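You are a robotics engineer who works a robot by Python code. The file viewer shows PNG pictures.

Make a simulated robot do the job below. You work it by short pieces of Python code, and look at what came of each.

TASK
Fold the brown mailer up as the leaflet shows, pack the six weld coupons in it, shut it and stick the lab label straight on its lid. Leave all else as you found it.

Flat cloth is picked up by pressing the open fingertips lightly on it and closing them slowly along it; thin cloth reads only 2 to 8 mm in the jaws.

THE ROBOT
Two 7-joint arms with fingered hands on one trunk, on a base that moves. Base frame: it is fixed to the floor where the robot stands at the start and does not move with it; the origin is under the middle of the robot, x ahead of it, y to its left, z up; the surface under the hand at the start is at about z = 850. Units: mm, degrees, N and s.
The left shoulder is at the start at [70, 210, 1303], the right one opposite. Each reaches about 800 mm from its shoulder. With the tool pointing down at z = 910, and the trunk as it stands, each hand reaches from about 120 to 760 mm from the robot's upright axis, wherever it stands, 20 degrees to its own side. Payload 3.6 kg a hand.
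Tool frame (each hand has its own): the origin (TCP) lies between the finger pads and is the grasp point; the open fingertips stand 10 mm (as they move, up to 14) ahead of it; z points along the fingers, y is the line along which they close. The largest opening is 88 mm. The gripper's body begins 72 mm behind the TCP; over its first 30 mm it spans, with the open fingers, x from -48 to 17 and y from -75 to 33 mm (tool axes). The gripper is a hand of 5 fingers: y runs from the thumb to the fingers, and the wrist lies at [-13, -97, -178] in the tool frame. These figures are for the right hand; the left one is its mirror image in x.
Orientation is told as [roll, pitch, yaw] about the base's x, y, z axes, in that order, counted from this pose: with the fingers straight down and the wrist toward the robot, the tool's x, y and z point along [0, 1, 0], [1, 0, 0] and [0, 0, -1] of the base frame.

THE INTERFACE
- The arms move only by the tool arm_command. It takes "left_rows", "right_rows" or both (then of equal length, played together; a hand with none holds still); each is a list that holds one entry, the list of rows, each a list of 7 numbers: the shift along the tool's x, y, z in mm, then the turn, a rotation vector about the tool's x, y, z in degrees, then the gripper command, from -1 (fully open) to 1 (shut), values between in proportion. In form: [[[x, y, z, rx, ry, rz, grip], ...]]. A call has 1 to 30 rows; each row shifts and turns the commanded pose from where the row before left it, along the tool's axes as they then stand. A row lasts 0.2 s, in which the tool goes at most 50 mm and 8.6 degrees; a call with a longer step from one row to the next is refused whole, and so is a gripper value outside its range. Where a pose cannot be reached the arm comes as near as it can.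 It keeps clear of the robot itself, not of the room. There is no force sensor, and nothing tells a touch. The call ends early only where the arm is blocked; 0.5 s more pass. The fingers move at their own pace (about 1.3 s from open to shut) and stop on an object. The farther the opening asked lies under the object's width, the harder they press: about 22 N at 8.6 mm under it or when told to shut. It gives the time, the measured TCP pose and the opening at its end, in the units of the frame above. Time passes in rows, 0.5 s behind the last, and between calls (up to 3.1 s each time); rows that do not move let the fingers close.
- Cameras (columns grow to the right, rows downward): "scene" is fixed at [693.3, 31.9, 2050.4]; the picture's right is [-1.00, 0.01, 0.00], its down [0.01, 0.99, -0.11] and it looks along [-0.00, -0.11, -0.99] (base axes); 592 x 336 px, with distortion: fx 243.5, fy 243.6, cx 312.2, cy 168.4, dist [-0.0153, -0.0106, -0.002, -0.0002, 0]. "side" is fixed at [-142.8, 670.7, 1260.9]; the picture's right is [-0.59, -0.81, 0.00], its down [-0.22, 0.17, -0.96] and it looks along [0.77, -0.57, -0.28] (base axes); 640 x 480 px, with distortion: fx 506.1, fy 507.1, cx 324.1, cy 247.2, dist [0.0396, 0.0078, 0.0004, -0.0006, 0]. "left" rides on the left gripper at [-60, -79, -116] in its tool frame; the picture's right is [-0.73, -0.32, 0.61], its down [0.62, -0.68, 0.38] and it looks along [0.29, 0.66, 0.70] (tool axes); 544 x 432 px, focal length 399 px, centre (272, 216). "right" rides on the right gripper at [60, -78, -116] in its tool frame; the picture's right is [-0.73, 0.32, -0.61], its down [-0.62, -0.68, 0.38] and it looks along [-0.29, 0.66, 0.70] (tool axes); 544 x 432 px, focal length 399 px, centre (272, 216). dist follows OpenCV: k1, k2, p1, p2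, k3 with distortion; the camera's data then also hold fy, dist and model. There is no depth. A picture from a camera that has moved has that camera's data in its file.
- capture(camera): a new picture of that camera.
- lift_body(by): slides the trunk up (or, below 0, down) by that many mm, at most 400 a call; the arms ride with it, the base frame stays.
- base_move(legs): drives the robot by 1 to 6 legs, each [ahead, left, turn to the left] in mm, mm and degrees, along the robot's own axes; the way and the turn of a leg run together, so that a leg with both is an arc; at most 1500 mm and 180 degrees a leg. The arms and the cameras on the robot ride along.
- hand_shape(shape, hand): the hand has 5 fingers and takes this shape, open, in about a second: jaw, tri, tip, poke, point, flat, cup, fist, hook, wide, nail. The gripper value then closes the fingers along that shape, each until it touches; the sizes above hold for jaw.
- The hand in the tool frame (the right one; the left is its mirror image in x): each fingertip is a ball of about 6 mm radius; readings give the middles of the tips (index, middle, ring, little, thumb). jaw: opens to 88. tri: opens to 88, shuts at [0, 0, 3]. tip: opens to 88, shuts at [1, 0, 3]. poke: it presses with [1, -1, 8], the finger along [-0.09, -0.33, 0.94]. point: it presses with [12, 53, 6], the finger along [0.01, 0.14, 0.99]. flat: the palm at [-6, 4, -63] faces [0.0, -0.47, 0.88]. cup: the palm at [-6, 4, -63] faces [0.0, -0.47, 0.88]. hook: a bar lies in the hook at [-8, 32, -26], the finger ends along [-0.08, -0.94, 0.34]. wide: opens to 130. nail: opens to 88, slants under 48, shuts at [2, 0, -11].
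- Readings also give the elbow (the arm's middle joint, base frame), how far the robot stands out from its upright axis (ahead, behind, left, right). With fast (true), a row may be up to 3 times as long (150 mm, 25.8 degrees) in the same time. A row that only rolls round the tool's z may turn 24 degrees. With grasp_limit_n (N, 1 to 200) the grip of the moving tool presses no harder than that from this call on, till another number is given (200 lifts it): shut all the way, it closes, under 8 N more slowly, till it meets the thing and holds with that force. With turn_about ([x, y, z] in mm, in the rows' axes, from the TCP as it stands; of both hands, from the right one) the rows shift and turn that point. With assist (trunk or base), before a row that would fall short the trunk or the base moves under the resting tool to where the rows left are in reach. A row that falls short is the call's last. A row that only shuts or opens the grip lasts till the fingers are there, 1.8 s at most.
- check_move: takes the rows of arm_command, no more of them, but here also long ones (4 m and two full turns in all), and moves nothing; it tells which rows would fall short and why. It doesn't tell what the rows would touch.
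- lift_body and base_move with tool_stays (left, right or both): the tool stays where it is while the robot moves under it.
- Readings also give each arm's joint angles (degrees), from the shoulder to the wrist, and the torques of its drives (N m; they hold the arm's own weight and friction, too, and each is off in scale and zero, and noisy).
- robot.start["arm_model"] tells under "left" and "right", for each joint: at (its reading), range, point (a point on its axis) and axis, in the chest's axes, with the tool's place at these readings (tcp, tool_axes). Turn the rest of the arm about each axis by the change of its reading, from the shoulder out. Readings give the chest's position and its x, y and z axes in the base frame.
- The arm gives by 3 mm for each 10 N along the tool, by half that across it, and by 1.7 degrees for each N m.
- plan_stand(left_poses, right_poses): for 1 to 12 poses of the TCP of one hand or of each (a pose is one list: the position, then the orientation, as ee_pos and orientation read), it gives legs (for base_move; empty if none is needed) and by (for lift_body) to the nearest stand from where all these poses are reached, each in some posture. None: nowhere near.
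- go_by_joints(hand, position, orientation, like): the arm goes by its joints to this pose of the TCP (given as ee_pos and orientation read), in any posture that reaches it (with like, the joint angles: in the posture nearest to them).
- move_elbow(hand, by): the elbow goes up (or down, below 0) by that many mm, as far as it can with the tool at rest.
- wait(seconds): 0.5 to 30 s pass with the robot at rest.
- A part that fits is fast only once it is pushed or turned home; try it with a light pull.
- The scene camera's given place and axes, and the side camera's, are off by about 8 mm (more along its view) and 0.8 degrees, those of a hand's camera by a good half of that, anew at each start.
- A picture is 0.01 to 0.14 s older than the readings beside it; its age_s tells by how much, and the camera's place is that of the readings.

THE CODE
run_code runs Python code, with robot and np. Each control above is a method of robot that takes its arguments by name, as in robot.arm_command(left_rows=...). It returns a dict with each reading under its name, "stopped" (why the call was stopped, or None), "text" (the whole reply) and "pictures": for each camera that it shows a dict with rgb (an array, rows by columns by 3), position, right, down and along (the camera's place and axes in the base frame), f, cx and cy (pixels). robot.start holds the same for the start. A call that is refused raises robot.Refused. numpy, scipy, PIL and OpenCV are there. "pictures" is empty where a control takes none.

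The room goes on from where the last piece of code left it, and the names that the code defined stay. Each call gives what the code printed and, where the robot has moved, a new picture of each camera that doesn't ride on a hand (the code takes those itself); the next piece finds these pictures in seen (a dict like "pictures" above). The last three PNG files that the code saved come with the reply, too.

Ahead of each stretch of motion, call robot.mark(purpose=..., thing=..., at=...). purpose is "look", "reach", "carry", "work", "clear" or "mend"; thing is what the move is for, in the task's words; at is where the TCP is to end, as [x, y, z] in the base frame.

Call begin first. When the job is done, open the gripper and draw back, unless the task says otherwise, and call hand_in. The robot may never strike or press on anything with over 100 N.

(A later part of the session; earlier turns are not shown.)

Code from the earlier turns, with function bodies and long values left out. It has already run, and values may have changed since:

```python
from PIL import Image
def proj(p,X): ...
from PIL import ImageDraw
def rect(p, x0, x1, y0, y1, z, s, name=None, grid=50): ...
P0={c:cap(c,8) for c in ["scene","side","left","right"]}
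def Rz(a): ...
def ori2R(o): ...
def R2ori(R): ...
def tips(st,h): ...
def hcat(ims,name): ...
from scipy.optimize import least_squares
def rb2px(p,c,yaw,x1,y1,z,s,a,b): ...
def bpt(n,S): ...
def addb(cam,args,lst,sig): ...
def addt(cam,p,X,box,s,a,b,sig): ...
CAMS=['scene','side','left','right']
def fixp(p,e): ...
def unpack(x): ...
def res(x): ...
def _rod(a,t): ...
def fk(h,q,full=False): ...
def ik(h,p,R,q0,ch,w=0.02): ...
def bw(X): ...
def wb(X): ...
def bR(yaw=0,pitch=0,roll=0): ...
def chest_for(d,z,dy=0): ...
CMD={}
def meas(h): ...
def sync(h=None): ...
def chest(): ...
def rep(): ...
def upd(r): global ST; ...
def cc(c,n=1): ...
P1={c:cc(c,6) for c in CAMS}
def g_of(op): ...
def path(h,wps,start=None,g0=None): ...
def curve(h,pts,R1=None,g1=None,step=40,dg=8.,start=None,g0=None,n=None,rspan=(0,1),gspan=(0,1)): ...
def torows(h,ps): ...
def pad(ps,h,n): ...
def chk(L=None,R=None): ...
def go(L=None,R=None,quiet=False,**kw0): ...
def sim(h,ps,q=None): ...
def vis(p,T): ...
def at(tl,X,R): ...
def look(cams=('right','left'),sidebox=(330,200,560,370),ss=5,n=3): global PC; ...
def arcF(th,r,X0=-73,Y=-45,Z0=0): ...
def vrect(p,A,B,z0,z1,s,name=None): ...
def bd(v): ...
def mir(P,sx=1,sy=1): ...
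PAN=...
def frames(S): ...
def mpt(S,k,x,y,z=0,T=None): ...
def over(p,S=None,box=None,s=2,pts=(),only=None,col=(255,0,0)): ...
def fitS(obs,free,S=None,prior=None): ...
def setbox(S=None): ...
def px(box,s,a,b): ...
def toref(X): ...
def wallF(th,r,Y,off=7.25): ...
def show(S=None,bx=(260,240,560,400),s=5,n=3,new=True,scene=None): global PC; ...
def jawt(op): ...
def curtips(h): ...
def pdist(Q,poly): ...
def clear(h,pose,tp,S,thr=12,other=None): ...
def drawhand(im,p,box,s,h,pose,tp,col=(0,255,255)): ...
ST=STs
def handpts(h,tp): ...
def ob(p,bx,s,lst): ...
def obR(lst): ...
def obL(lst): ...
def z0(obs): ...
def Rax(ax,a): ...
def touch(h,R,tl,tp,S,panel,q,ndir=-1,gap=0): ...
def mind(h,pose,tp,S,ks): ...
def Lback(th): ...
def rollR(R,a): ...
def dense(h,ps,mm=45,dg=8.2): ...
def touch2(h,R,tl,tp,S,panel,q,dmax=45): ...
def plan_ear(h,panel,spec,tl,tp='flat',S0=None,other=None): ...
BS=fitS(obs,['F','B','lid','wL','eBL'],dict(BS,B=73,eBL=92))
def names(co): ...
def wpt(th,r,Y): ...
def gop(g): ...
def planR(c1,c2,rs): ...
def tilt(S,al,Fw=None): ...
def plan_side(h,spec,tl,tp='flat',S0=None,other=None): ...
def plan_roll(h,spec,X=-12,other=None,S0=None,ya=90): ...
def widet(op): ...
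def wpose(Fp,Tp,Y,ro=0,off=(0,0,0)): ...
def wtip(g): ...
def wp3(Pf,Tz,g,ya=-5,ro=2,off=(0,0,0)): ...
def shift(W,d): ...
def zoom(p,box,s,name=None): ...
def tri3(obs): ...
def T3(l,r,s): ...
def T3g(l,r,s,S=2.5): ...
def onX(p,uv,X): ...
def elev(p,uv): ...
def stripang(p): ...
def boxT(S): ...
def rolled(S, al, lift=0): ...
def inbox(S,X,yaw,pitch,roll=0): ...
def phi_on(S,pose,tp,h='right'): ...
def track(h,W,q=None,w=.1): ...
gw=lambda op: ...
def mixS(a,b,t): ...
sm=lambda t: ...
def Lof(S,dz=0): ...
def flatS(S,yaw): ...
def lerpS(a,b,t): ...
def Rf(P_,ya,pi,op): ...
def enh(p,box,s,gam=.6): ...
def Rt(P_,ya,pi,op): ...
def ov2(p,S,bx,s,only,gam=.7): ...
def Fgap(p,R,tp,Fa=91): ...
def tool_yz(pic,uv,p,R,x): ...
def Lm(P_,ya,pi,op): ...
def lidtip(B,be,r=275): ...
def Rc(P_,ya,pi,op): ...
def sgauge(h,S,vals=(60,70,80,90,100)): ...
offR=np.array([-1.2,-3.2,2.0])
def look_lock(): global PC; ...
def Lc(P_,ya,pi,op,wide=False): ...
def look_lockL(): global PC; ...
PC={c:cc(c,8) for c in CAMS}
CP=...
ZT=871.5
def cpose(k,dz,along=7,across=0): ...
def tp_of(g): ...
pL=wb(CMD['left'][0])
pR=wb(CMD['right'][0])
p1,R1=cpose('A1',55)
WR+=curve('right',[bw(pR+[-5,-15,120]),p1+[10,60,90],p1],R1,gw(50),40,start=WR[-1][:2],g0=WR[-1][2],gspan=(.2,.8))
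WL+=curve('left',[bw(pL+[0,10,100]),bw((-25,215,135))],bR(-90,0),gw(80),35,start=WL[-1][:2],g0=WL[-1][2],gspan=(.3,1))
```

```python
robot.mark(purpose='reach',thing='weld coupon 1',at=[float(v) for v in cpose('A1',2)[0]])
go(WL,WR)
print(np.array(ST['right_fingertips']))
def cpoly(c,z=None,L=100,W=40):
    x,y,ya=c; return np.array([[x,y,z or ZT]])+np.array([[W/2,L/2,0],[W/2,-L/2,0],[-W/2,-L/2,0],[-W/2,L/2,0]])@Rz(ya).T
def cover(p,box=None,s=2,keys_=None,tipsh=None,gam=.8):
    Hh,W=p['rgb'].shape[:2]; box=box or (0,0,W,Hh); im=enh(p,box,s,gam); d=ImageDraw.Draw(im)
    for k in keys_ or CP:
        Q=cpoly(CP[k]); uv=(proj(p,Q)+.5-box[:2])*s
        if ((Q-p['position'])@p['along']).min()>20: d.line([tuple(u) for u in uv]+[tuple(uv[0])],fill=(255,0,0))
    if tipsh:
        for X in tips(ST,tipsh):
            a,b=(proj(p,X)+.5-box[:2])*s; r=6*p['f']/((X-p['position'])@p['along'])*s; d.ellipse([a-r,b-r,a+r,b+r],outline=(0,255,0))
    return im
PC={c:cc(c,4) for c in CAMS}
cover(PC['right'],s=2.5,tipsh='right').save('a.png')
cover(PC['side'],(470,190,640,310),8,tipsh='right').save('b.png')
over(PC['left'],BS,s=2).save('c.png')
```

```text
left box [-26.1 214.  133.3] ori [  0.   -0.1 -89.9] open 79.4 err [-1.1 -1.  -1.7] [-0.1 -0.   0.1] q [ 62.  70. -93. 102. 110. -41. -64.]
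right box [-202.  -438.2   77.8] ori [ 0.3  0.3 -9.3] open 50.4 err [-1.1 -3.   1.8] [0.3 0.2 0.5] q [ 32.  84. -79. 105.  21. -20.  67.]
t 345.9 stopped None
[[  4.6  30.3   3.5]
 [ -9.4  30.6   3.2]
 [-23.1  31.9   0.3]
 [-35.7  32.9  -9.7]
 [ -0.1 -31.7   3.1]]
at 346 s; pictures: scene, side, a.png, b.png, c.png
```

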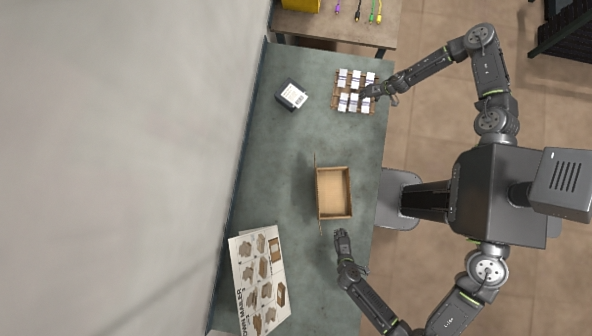

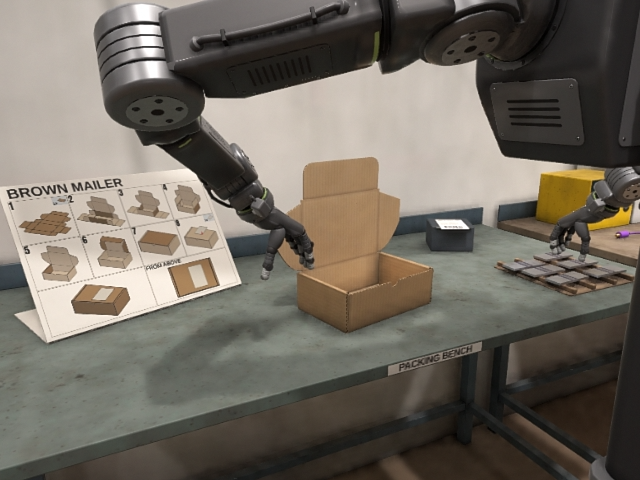

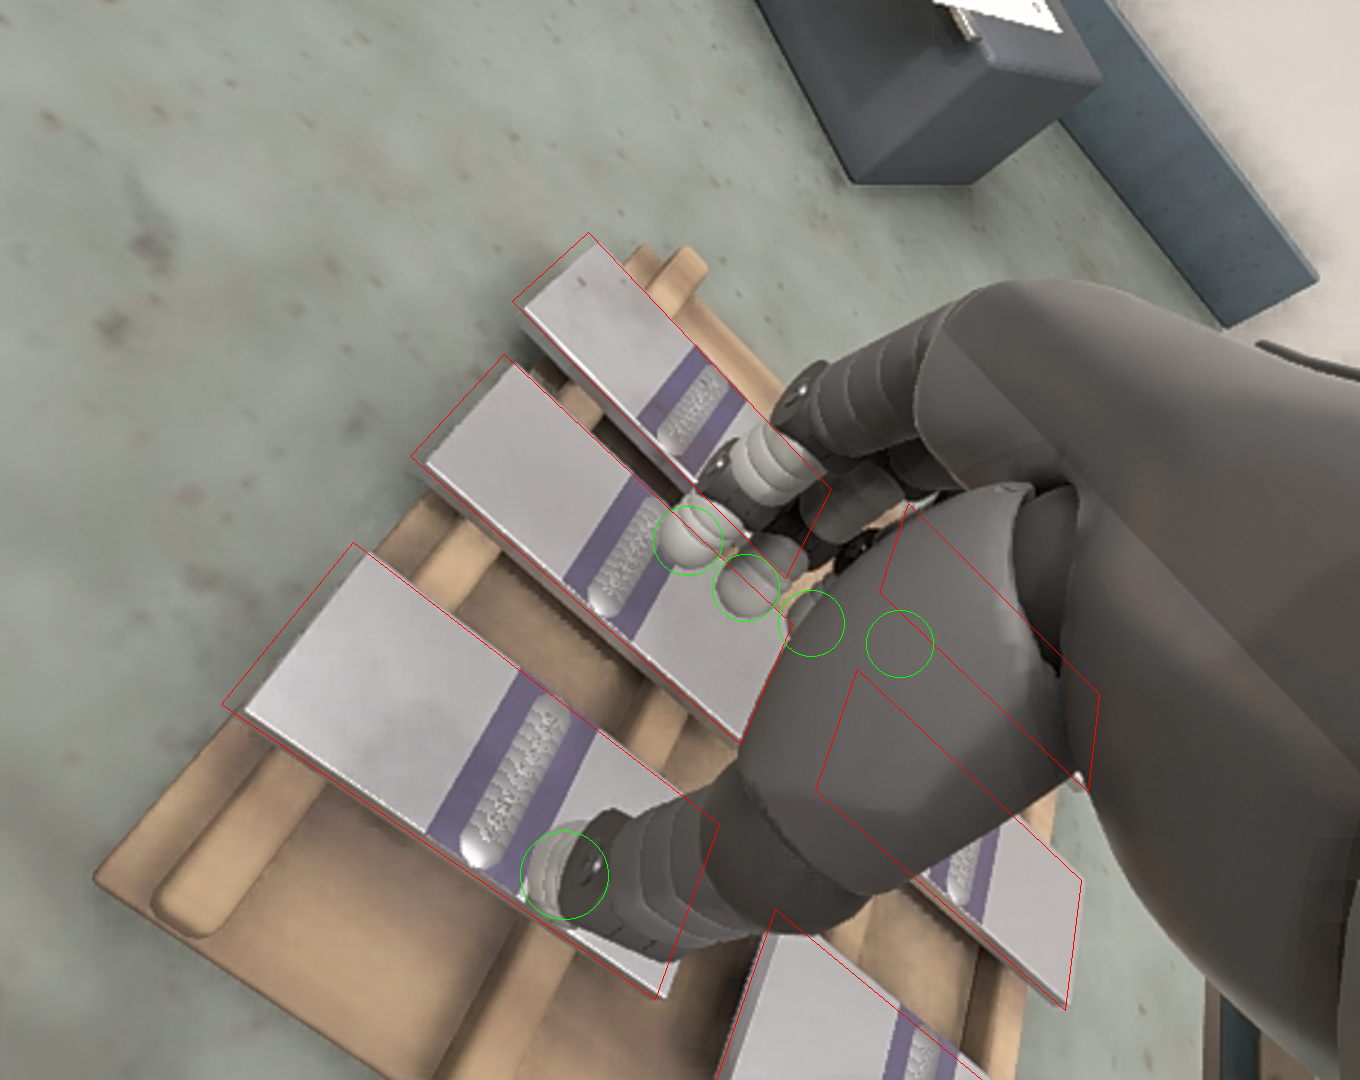

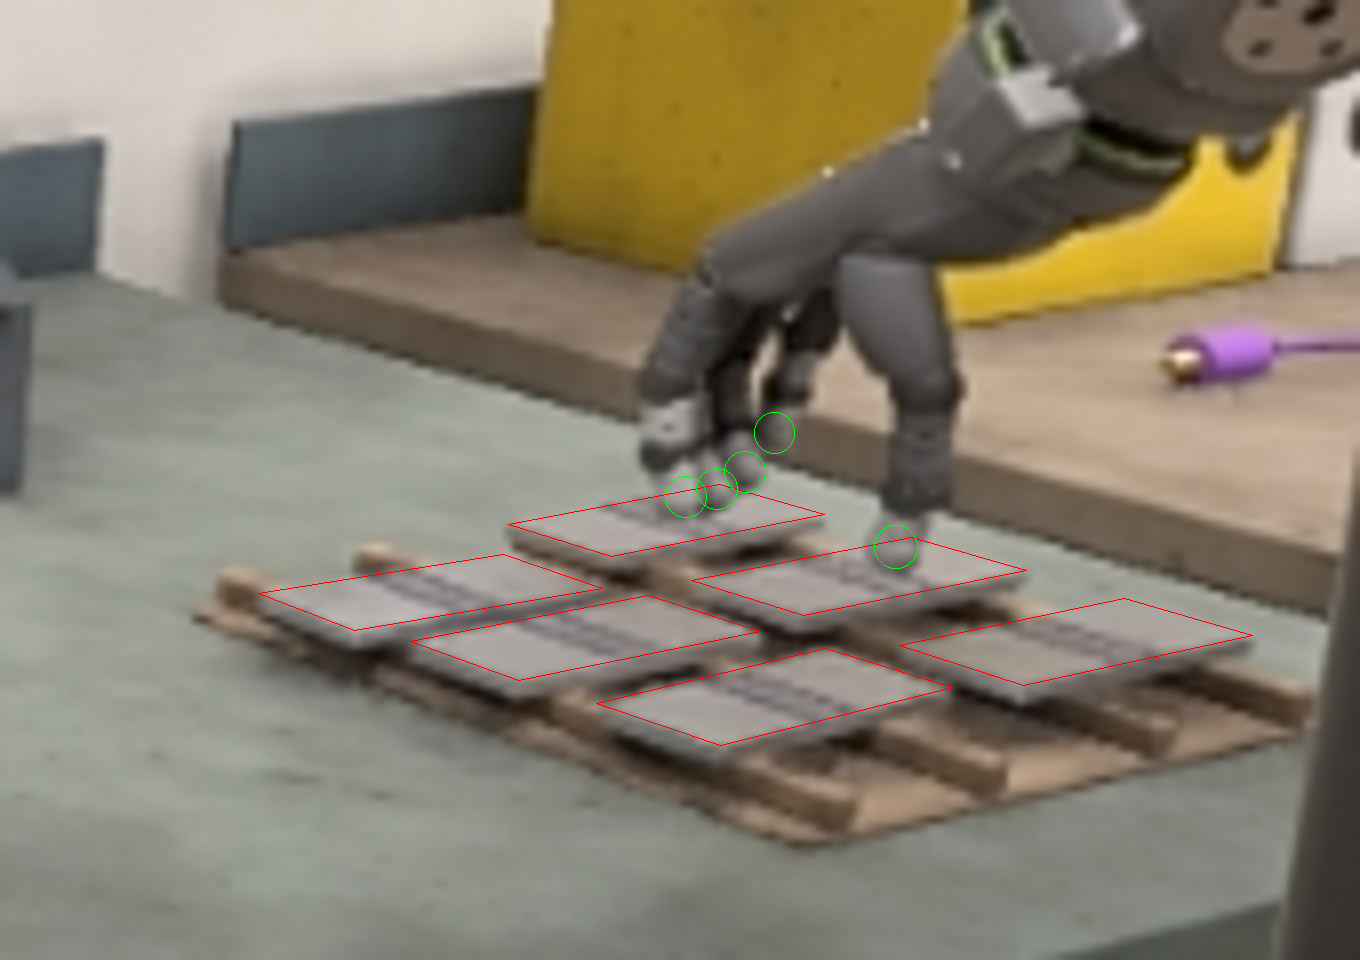

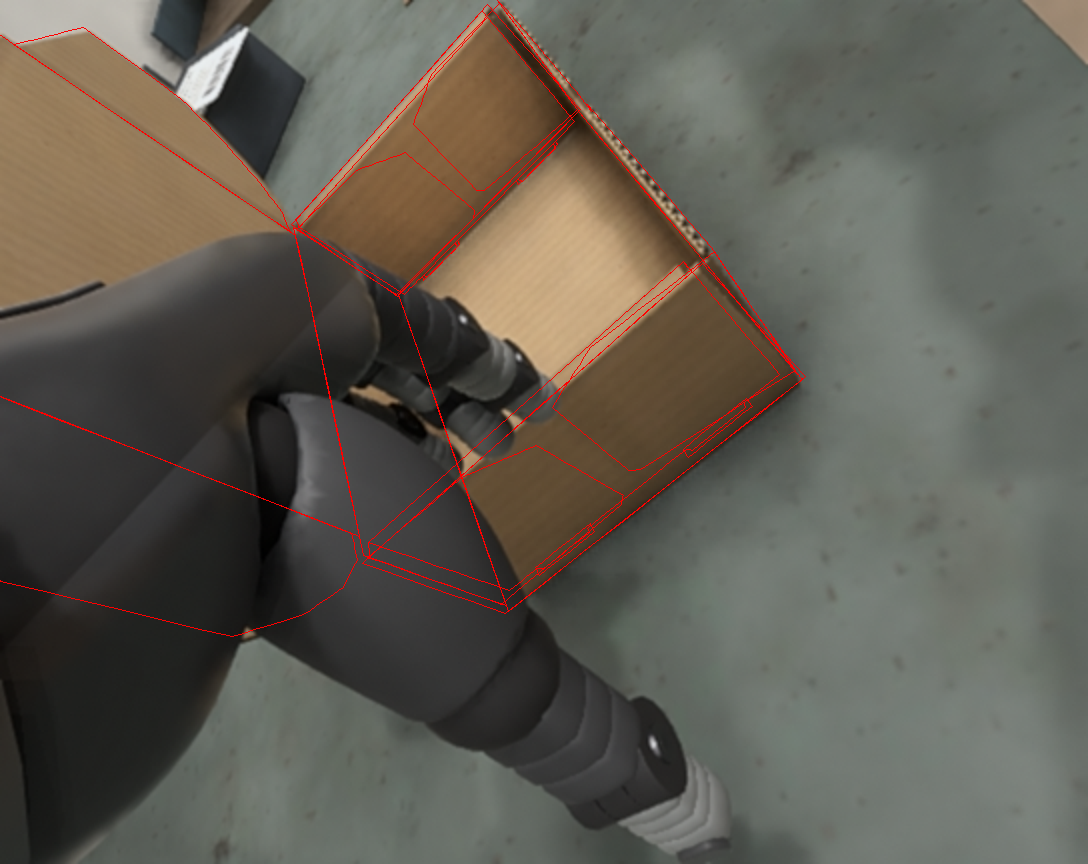

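```python
PR1=PC['right']
b0=(0,0,544,432); b1=(20,210,320,432)
OC=[(PR1,k,sx,sy,px(b0,2.5,a,b)) for k,sx,sy,a,b in [('A1',1,1,368,553),('A1',-1,1,245,709),('A1',-1,-1,668,996),('A2',1,1,513,364),('A2',-1,1,425,463),('A2',-1,-1,741,738),('A3',1,1,596,242),('A3',-1,1,523,310),('B2',1,-1,1081,880),('B2',-1,-1,1066,1003)]]
OC+=[(P1['right'],k,sx,sy,px(b1,5,a,b)) for k,sx,sy,a,b in [('A1',1,1,303,645),('A1',-1,1,162,858),('A1',1,-1,757,893),('A1',-1,-1,660,1108),('A2',1,1,495,348),('A2',-1,1,374,515),('A2',1,-1,884,612),('A2',-1,-1,797,782),('A3',1,1,622,132),('A3',-1,1,510,264),('A3',1,-1,965,406),('A3',-1,-1,880,546),('B3',1,1,1098,388),('B3',-1,1,1034,526),('B2',1,1,986,651),('B2',-1,1,911,822),('B2',-1,-1,1259,1045)]]
ks=['A1','A2','A3','B2','B3']
def fres(v,wp=.7):
    L,W,z=v[:3]; off=v[3:6]; out=[]
    for p,k,sx,sy,uv in OC:
        x,y,ya=v[6+3*ks.index(k):9+3*ks.index(k)]
        X=np.array([x,y,z])+Rz(ya)@np.array([sx*W/2,sy*L/2,0])+(off if p is P1['right'] else 0)
        out+=list(proj(p,X)-uv)
    return np.r_[out,off*wp]
for wp in (3,.3):
    s=least_squares(lambda v:fres(v,wp),np.r_[100,40,ZT,0,0,0,np.ravel([CP[k] for k in ks])])
    print(s.x[:6],np.round(s.x[6:].reshape(-1,3),1),np.sqrt(np.mean(s.fun**2)))
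hcat([enh(PR1,(80,210,220,340),6),enh(PR1,(160,130,300,260),6)],'a.png')
```

```text
[ 98.7  38.9 869.9  -0.3   0.3  -0. ] [[ 422.8 -445.1   -7.4]
 [ 485.2 -451.3   -9.9]
 [ 538.2 -454.6  -12.6]
 [ 468.7 -575.3  -10. ]
 [ 538.5 -584.8   -9.7]] 0.5535307684166032
[ 99.7  39.3 867.8  -1.2   0.9  -0.1] [[ 423.8 -446.    -7.4]
 [ 486.9 -452.3   -9.9]
 [ 540.3 -455.6  -12.7]
 [ 470.2 -577.5  -10.1]
 [ 540.4 -586.9   -9.8]] 0.4622605112720744
at 346 s; pictures: a.png
```

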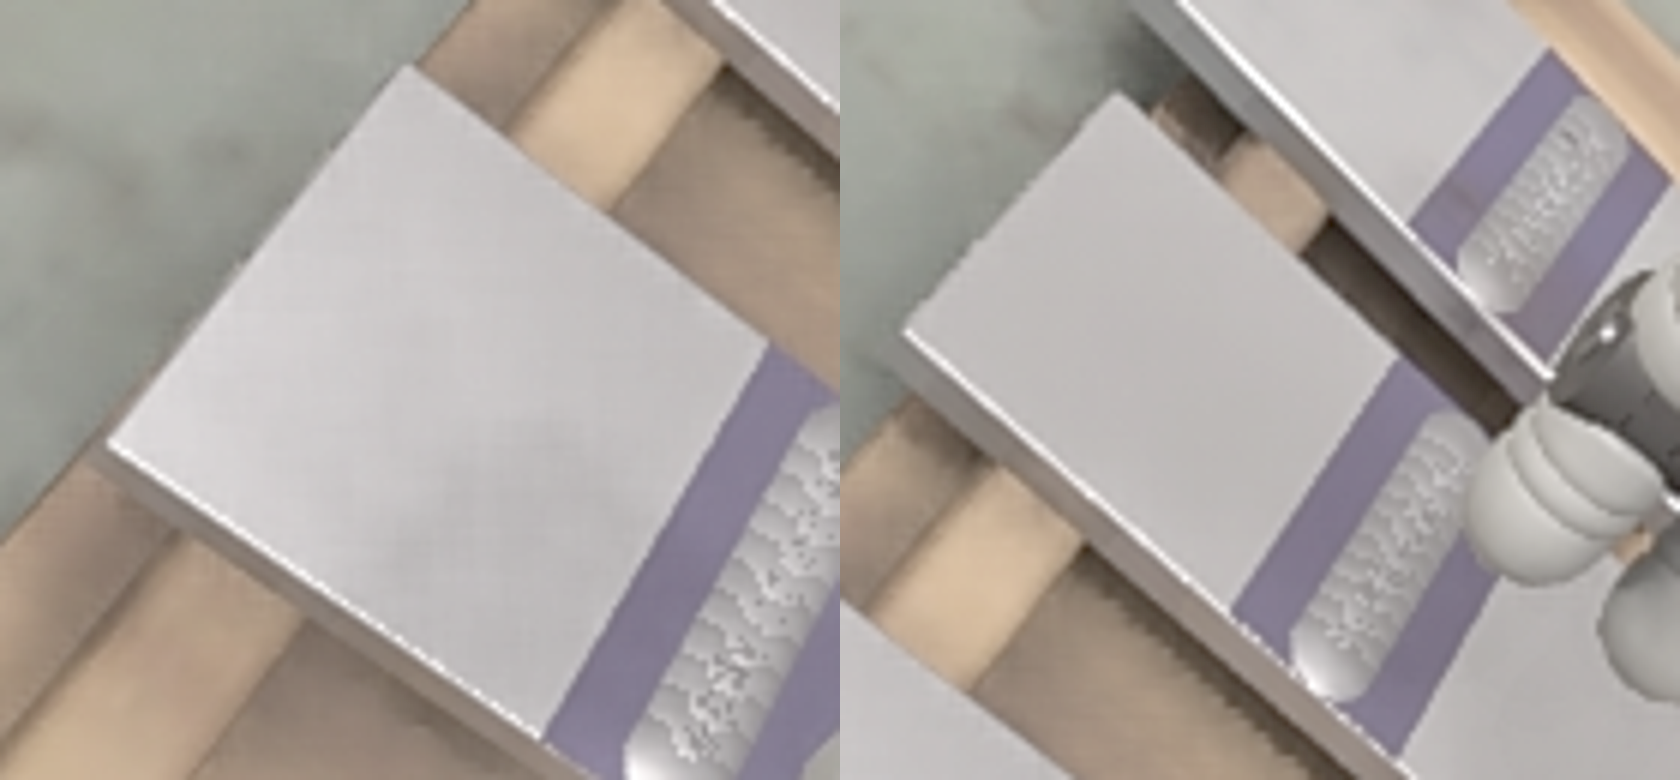

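```python
ZT=870.
for k,v in zip(ks,[[422.8,-445.1,-7.4],[485.2,-451.3,-9.9],[538.2,-454.6,-12.6],[468.7,-575.3,-10],[538.5,-584.8,-9.7]]): CP[k]=v
CP['B1']=[397,-563,-10]
offC=np.array([-1.0,-3.0,1.8])
def cpose(k,dz,along=6,across=.6):
    x,y,ya=CP[k]; return np.array([x,y,ZT+dz])+Rz(ya)@np.array([across,along,0])-offC,ori2R([-.3,-.3,ya-.4])
p,R=cpose('A1',0)
W=path('right',[(cpose('A1',20)[0],R,None,-1),(cpose('A1',6)[0],R,None,-1),(p,R,None,-1),(p,R,gw(30),-1),(p,R,gw(29),-1)])
r=chk(None,W)
if 'every row' in r['text']:
    go(None,W); print(np.array(ST['right_fingertips']),meas('right')[0])
    PC={c:cc(c,4) for c in ('right','side')}
    cover(PC['right'],s=2.5,tipsh='right').save('a.png')
    cover(PC['side'],(500,210,620,300),10,tipsh='right').save('b.png')
```

```text
5 rows: every row is in reach
right fingertips at the last pose, as now bent (base frame): [[457.0, -438.0, 867.0], [455.0, -452.0, 867.0], [454.0, -466.0, 870.0], [453.0, -479.0, 880.0], [393.0, -435.0, 867.0]]
left box [-26.  214.8 134.6] ori [  0.   -0.2 -89.9] open 79.4 err [-1.  -0.2 -0.4] [-0.2 -0.   0.1] q [ 63.  70. -93. 103. 110. -41. -64.]
right box [-197.2 -439.    20.9] ori [-0.4 -0.3 -9.8] open 32.9 err [ 1.1 -2.5  3.2] [-0.1  0.   0.4] q [ 25.  76. -75.  95.   7. -17.  78.]
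t 348.6 stopped None
[[  5.1  22.8   3.3]
 [ -8.5  22.7   2.8]
 [-22.9  23.1  -0.1]
 [-35.4  18.9  -9.7]
 [ -0.6 -24.9   2.8]] [ 426.4 -438.7  871.4]
at 349 s; pictures: scene, side, a.png, b.png
```

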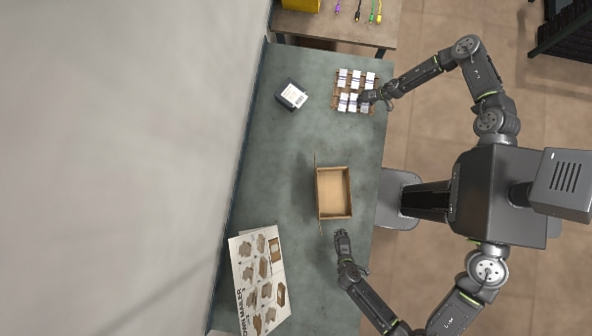

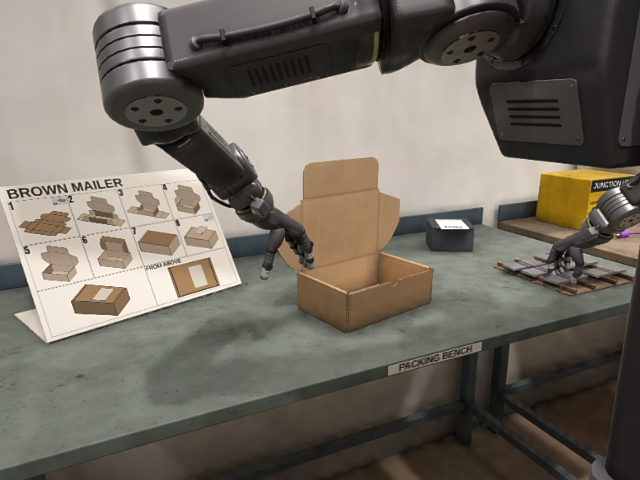

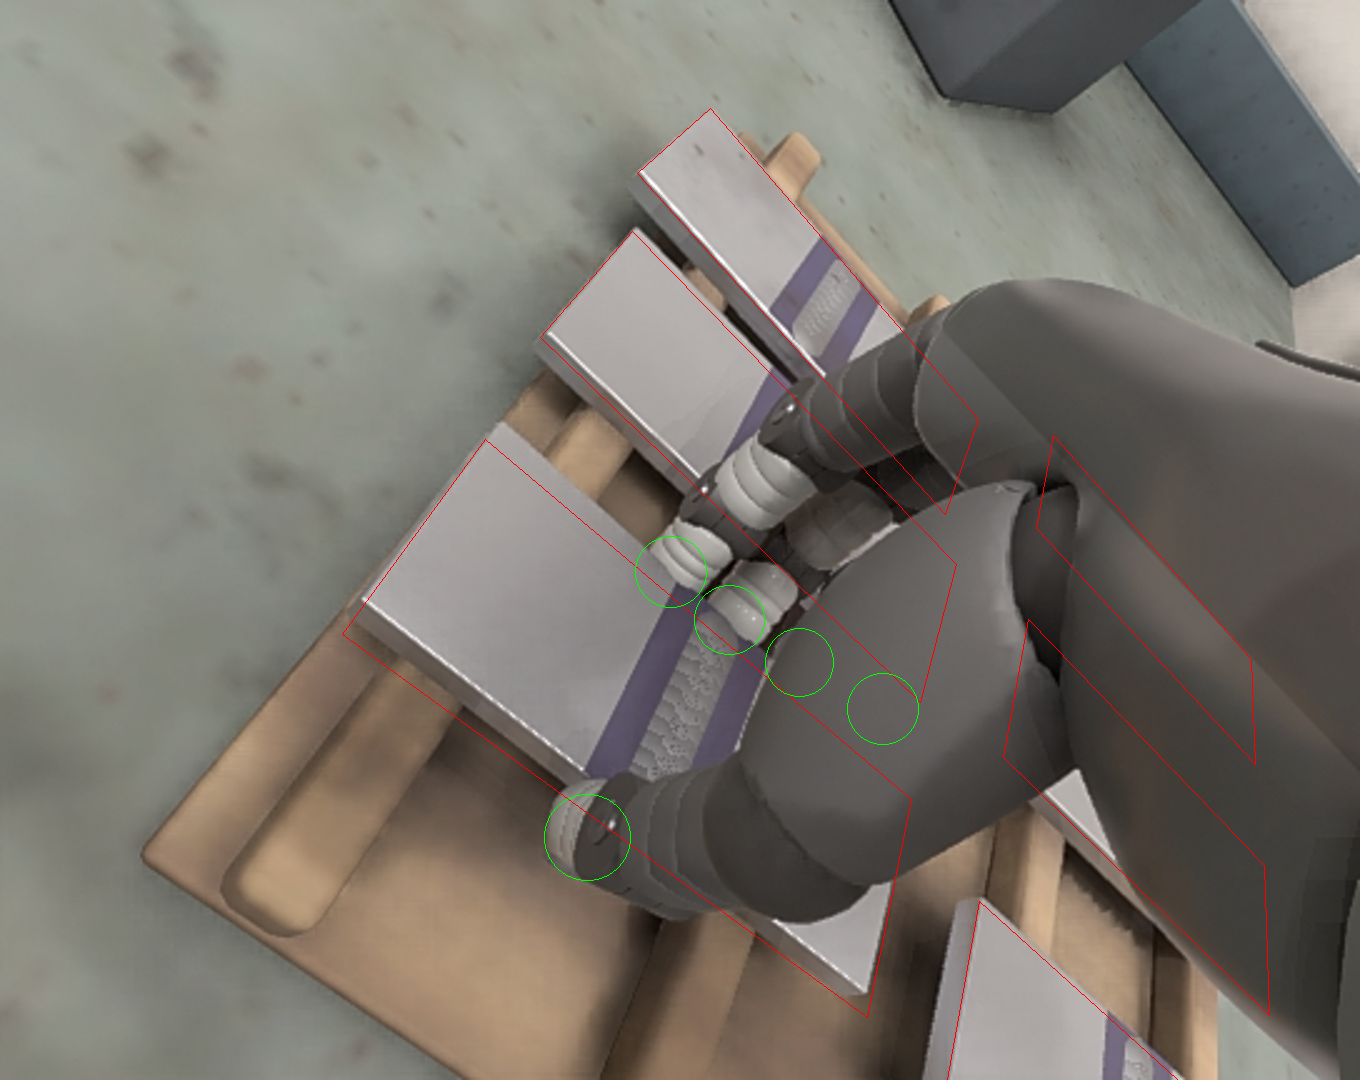

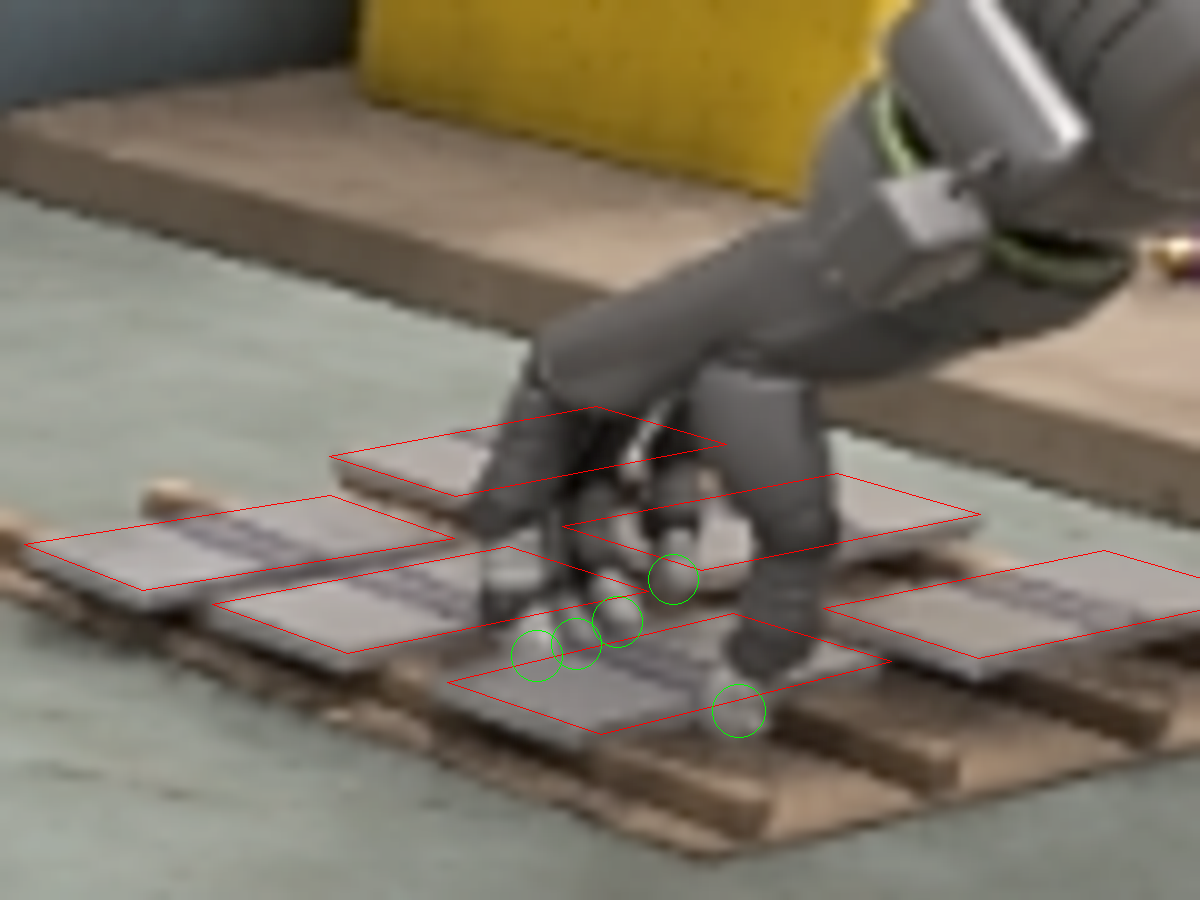

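```python
def carry(Yc,Z,Xc=0.):
    p0,R0_=CMD['right']; Rb=bR(90,0)
    tgt=np.array([Xc,Yc+1,Z])-offR
    W=path('right',[(p0+[0,0,10],None,None,-1)])
    W+=curve('right',[p0+[0,0,150],bw((Xc-30,-230,160)),bw(tgt*[1,1,0]+[0,0,195]),bw(tgt+[0,0,42])],Rb,None,44,start=W[-1][:2],g0=W[-1][2],rspan=(.06,.88))
    W+=path('right',[(bw(tgt+[0,0,16]),None,None,-1),(bw(tgt+[0,0,4]),None,None,-1),(bw(tgt),None,None,-1)],start=W[-1][:2],g0=W[-1][2])
    return W
def cclear(w,S=None):
    T=frames(S or BS); pts=np.array([[x-6.5,y-1,z] for x in np.linspace(-50,50,6) for y in(-20,0,20) for z in (1,7)])@w[1].T+w[0]
    d={k:(pdist((pts-T[k][1])@T[k][0],v[3])-1.25).min() for k,v in PAN.items() if k!='base'}; k=min(d,key=d.get); return k,round(d[k])
W=carry(35,12)
for w in W[6:]: print(wb(w[0]),clear('right',w[:2],jawt(36),BS,22,other=(CMD['left'],jawt(80))),cclear(w))
r=chk(None,W)
for t in track('right',W)[::3]: print(t)
```

```text
[-106.  -283.1  147.6]  ('oR', 136)
[ -89.4 -248.1  152.5]  ('oR', 108)
[ -73.7 -212.4  155.5]  ('oR', 85)
[ -59.  -176.1  156.7]  ('oR', 71)
[ -45.5 -139.5  155.9]  ('wR', 61)
[ -33.1 -102.5  152.8]  ('wR', 48)
[-21.9 -65.5 146.7]  ('lid', 37)
[-12.3 -29.1 136.1]  ('lid', 28)
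[ -4.7   4.8 118.4]  ('lid', 23)
[-0.1 30.4 89.7] tuck:wrist 19 ('lid', 18)
[ 1.2 39.2 52. ] lid:wrist 19 | tuck:wrist 19 | sL:middle0 20,middle1 20,ring0 21 | iL:middle0 20,middle1 20,ring0 21 ('B', 17)
[ 1.2 39.2 26. ] base:middle2 14,index2 15,thumb2 15 | lid:wrist 20 | eBL:middle0 22,middle1 22 | iL:middle0 19,middle1 19,ring0 21 | table:middle2 17,index2 17,thumb2 18 ('B', 17)
[ 1.2 39.2 14. ] base:middle2 2,index2 3,thumb2 3 | lid:wrist 20 | eBL:middle0 22,middle1 22 | iL:middle0 19,middle1 19,ring0 21 | table:middle2 5,index2 5,thumb2 6 ('B', 17)
[ 1.2 39.2 10. ] base:middle2 -2,index2 -1,thumb2 -1 | lid:wrist 20 | eBL:middle0 22,middle1 22 | iL:middle0 19,middle1 19,ring0 21 | table:middle2 1,index2 1,thumb2 2 ('B', 17)
20 rows: every row is in reach
right fingertips at the last pose, as now bent (base frame): [[596.0, 67.0, 859.0], [610.0, 68.0, 859.0], [624.0, 69.0, 862.0], [638.0, 65.0, 872.0], [604.0, 20.0, 859.0]]
(array([ 25.,  76., -76.,  96.,   8., -18.,  77.]), np.float64(0.0), 48)
(array([ 41.,  82., -79., 110.,  43., -24.,  36.]), np.float64(0.4), 34)
(array([ 52.,  70., -80., 111.,  65., -34.,   5.]), np.float64(0.1), 33)
(array([ 59.,  52., -82., 103.,  78., -43., -17.]), np.float64(0.1), 38)
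(array([ 62.,  30., -82.,  86.,  89., -51., -40.]), np.float64(0.1), 30)
(array([ 59.,   7., -84.,  58.,  96., -55., -65.]), np.float64(0.1), 26)
(array([ 52.,  -6., -81.,  31., 100., -54., -84.]), np.float64(0.2), 17)
at 349 s; pictures: scene, side
```

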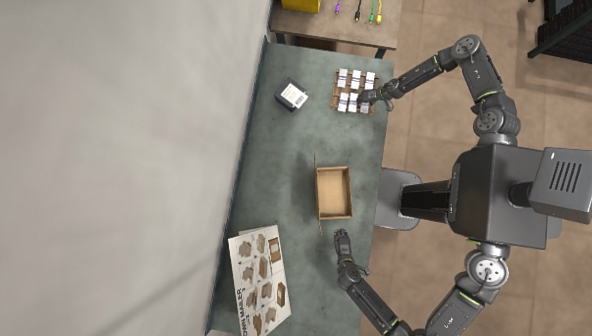

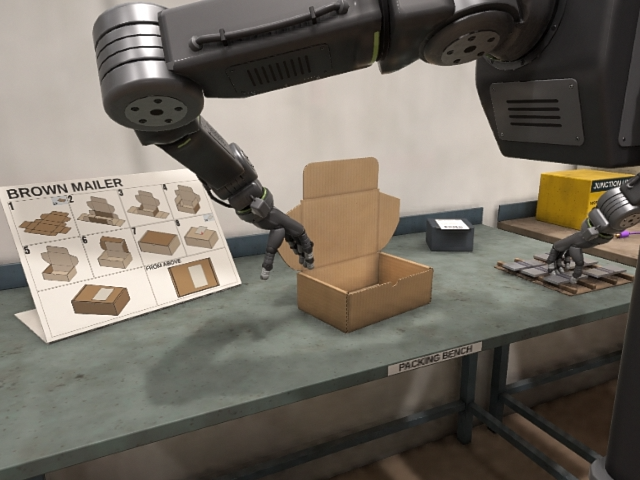

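```python
W=carry(33,12.3,-2)
robot.mark(purpose='carry',thing='weld coupon 1',at=[float(v) for v in W[-1][0]])
go(None,W); print(np.array(ST['right_fingertips']))
show(BS,(290,130,530,350),4,scene=(290,130,400,250))
```

```text
left box [-25.9 215.2 134.4] ori [  0.   -0.2 -89.9] open 79.4 err [-0.9  0.2 -0.6] [-0.2 -0.   0.1] q [ 63.  70. -93. 103. 110. -41. -63.]
right box [-1.2 38.8 15.6] ori [ 0.3 -0.6 90.3] open 31.0 err [-0.4  1.6  5.3] [0.6 0.3 0.3] q [ 53.  -4. -83.  35. 102. -53. -82.]
t 353.2 stopped None
[[  5.4  19.2   3.1]
 [ -8.9  20.1   2.4]
 [-22.7  16.1  -0.5]
 [-35.4  16.3  -9.8]
 [  1.8 -23.5   3. ]]
at 353 s; pictures: scene, side, a.png, b.png, c.png
```

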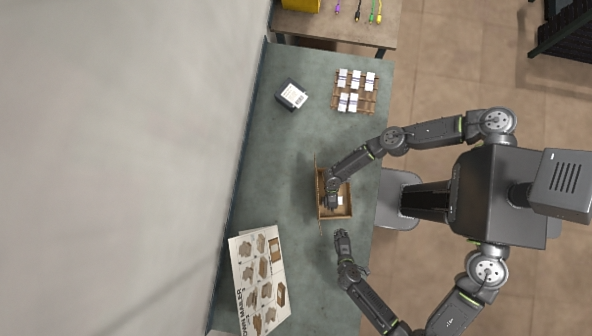

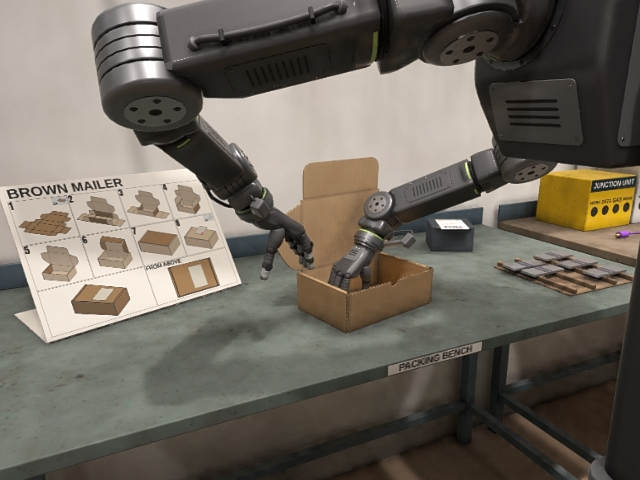

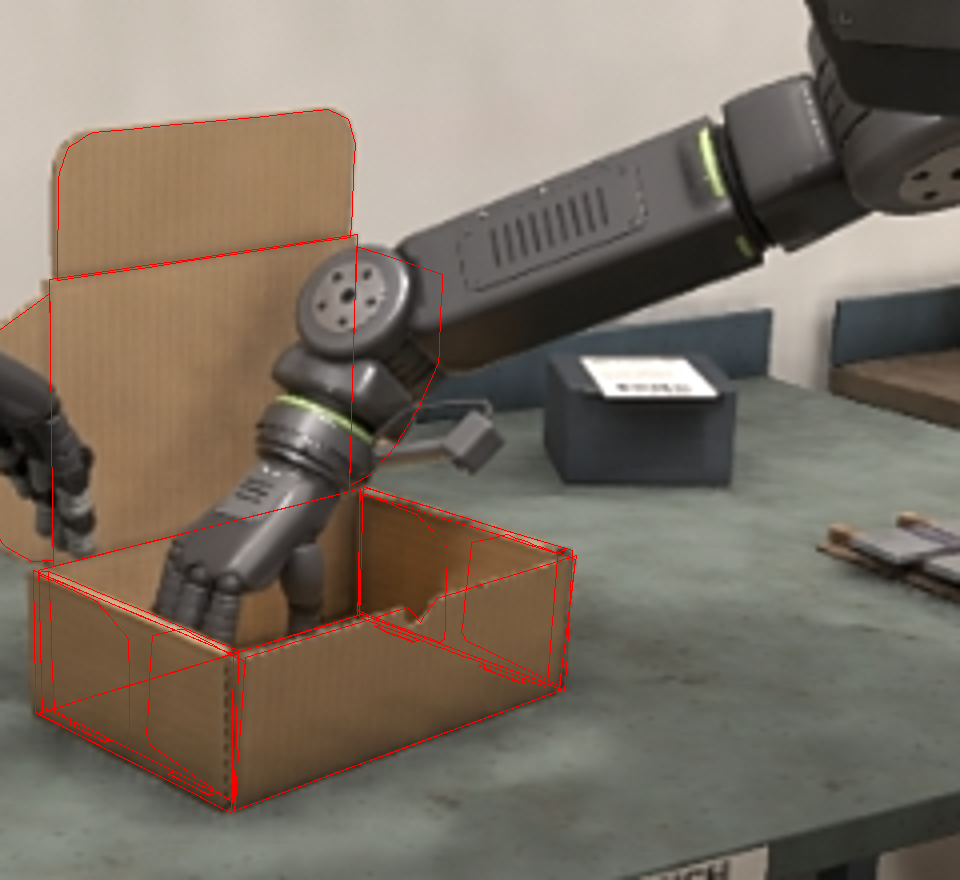

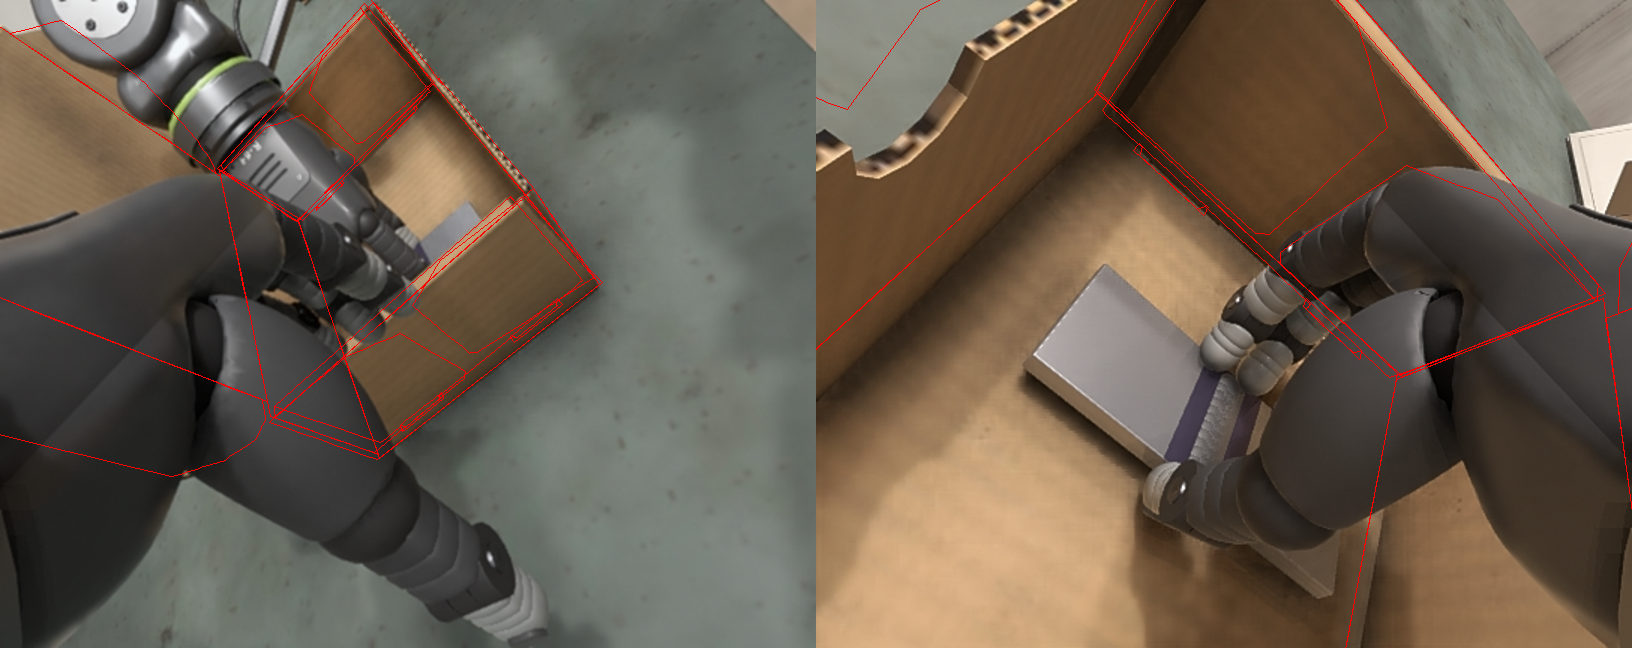

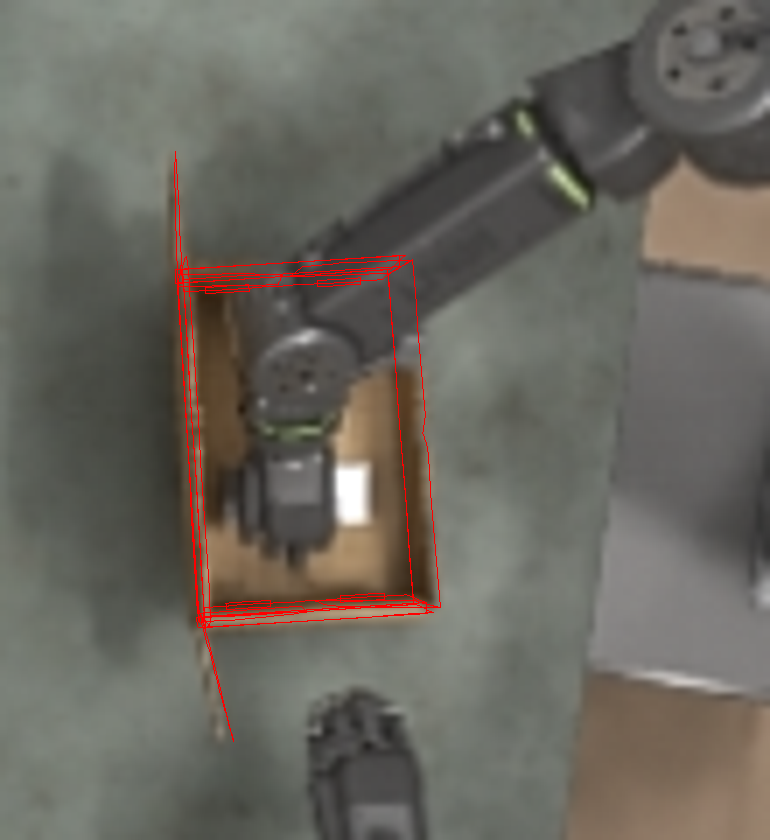

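```python
def fetch(k,op=50,hz=40):
    p0=wb(CMD['right'][0]); p1,R1=cpose(k,hz)
    W=path('right',[(None,None,gw(46),-1),(bw(p0+[0,0,8]),None,gw(op),-1),(bw(p0+[0,0,42]),None,None,-1)])
    W+=curve('right',[bw(p0*[1,1,0]+[0,0,190]),bw((-35,-230,150)),p1+[0,0,110],p1],R1,None,46,start=W[-1][:2],g0=W[-1][2],rspan=(.12,.97))
    return W
def lookC(box=(0,0,544,432),s=2.5):
    global PC
    PC={c:cc(c,4) for c in CAMS}
    cover(PC['right'],box,s=s,tipsh='right').save('a.png')
    hcat([over(PC['left'],BS,box=(150,0,420,270),s=3,only=['base']),over(PC['scene'],BS,box=(300,145,370,235),s=9,only=['base'])],'b.png')
W=fetch('B1',52)
for w in W[2:10]: print(wb(w[0]),clear('right',w[:2],jawt(52),BS,18))
r=chk(None,W)
if 'every row' in r['text']:
    robot.mark(purpose='clear',thing='weld coupon 1',at=[float(v) for v in W[2][0]])
    robot.mark(purpose='reach',thing='weld coupon 2',at=[float(v) for v in cpose('B1',-3)[0]])
    go(None,W); lookC()
```

```text
[-0.8 37.2 52.3] 
[-2.8 24.6 94.2] 
[ -9.8  -9.2 121.7] 
[-19.8 -49.9 136.6] 
[-31.6 -92.1 145. ] 
[ -44.7 -134.4  149.8] 
[ -58.8 -176.6  152.2] 
[ -73.9 -218.6  152.9] 
19 rows: every row is in reach
right fingertips at the last pose, as now bent (base frame): [[420.0, -556.0, 907.0], [420.0, -570.0, 907.0], [413.0, -583.0, 910.0], [411.0, -596.0, 920.0], [377.0, -552.0, 907.0]]
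left box [-27.1 215.4 135.5] ori [  0.   -0.1 -89.9] open 79.4 err [-2.1  0.4  0.5] [-0.1 -0.   0.1] q [ 63.  70. -93. 103. 110. -41. -64.]
right box [-227.1 -557.2   59.2] ori [ -0.3   0.  -12.4] open 53.1 err [ 1.6 -4.   1.5] [0.1 0.3 0.4] q [ 35.  83. -84.  81. 114.  -5. -26.]
t 359.2 stopped None
at 359 s; pictures: scene, side, a.png, b.png
```

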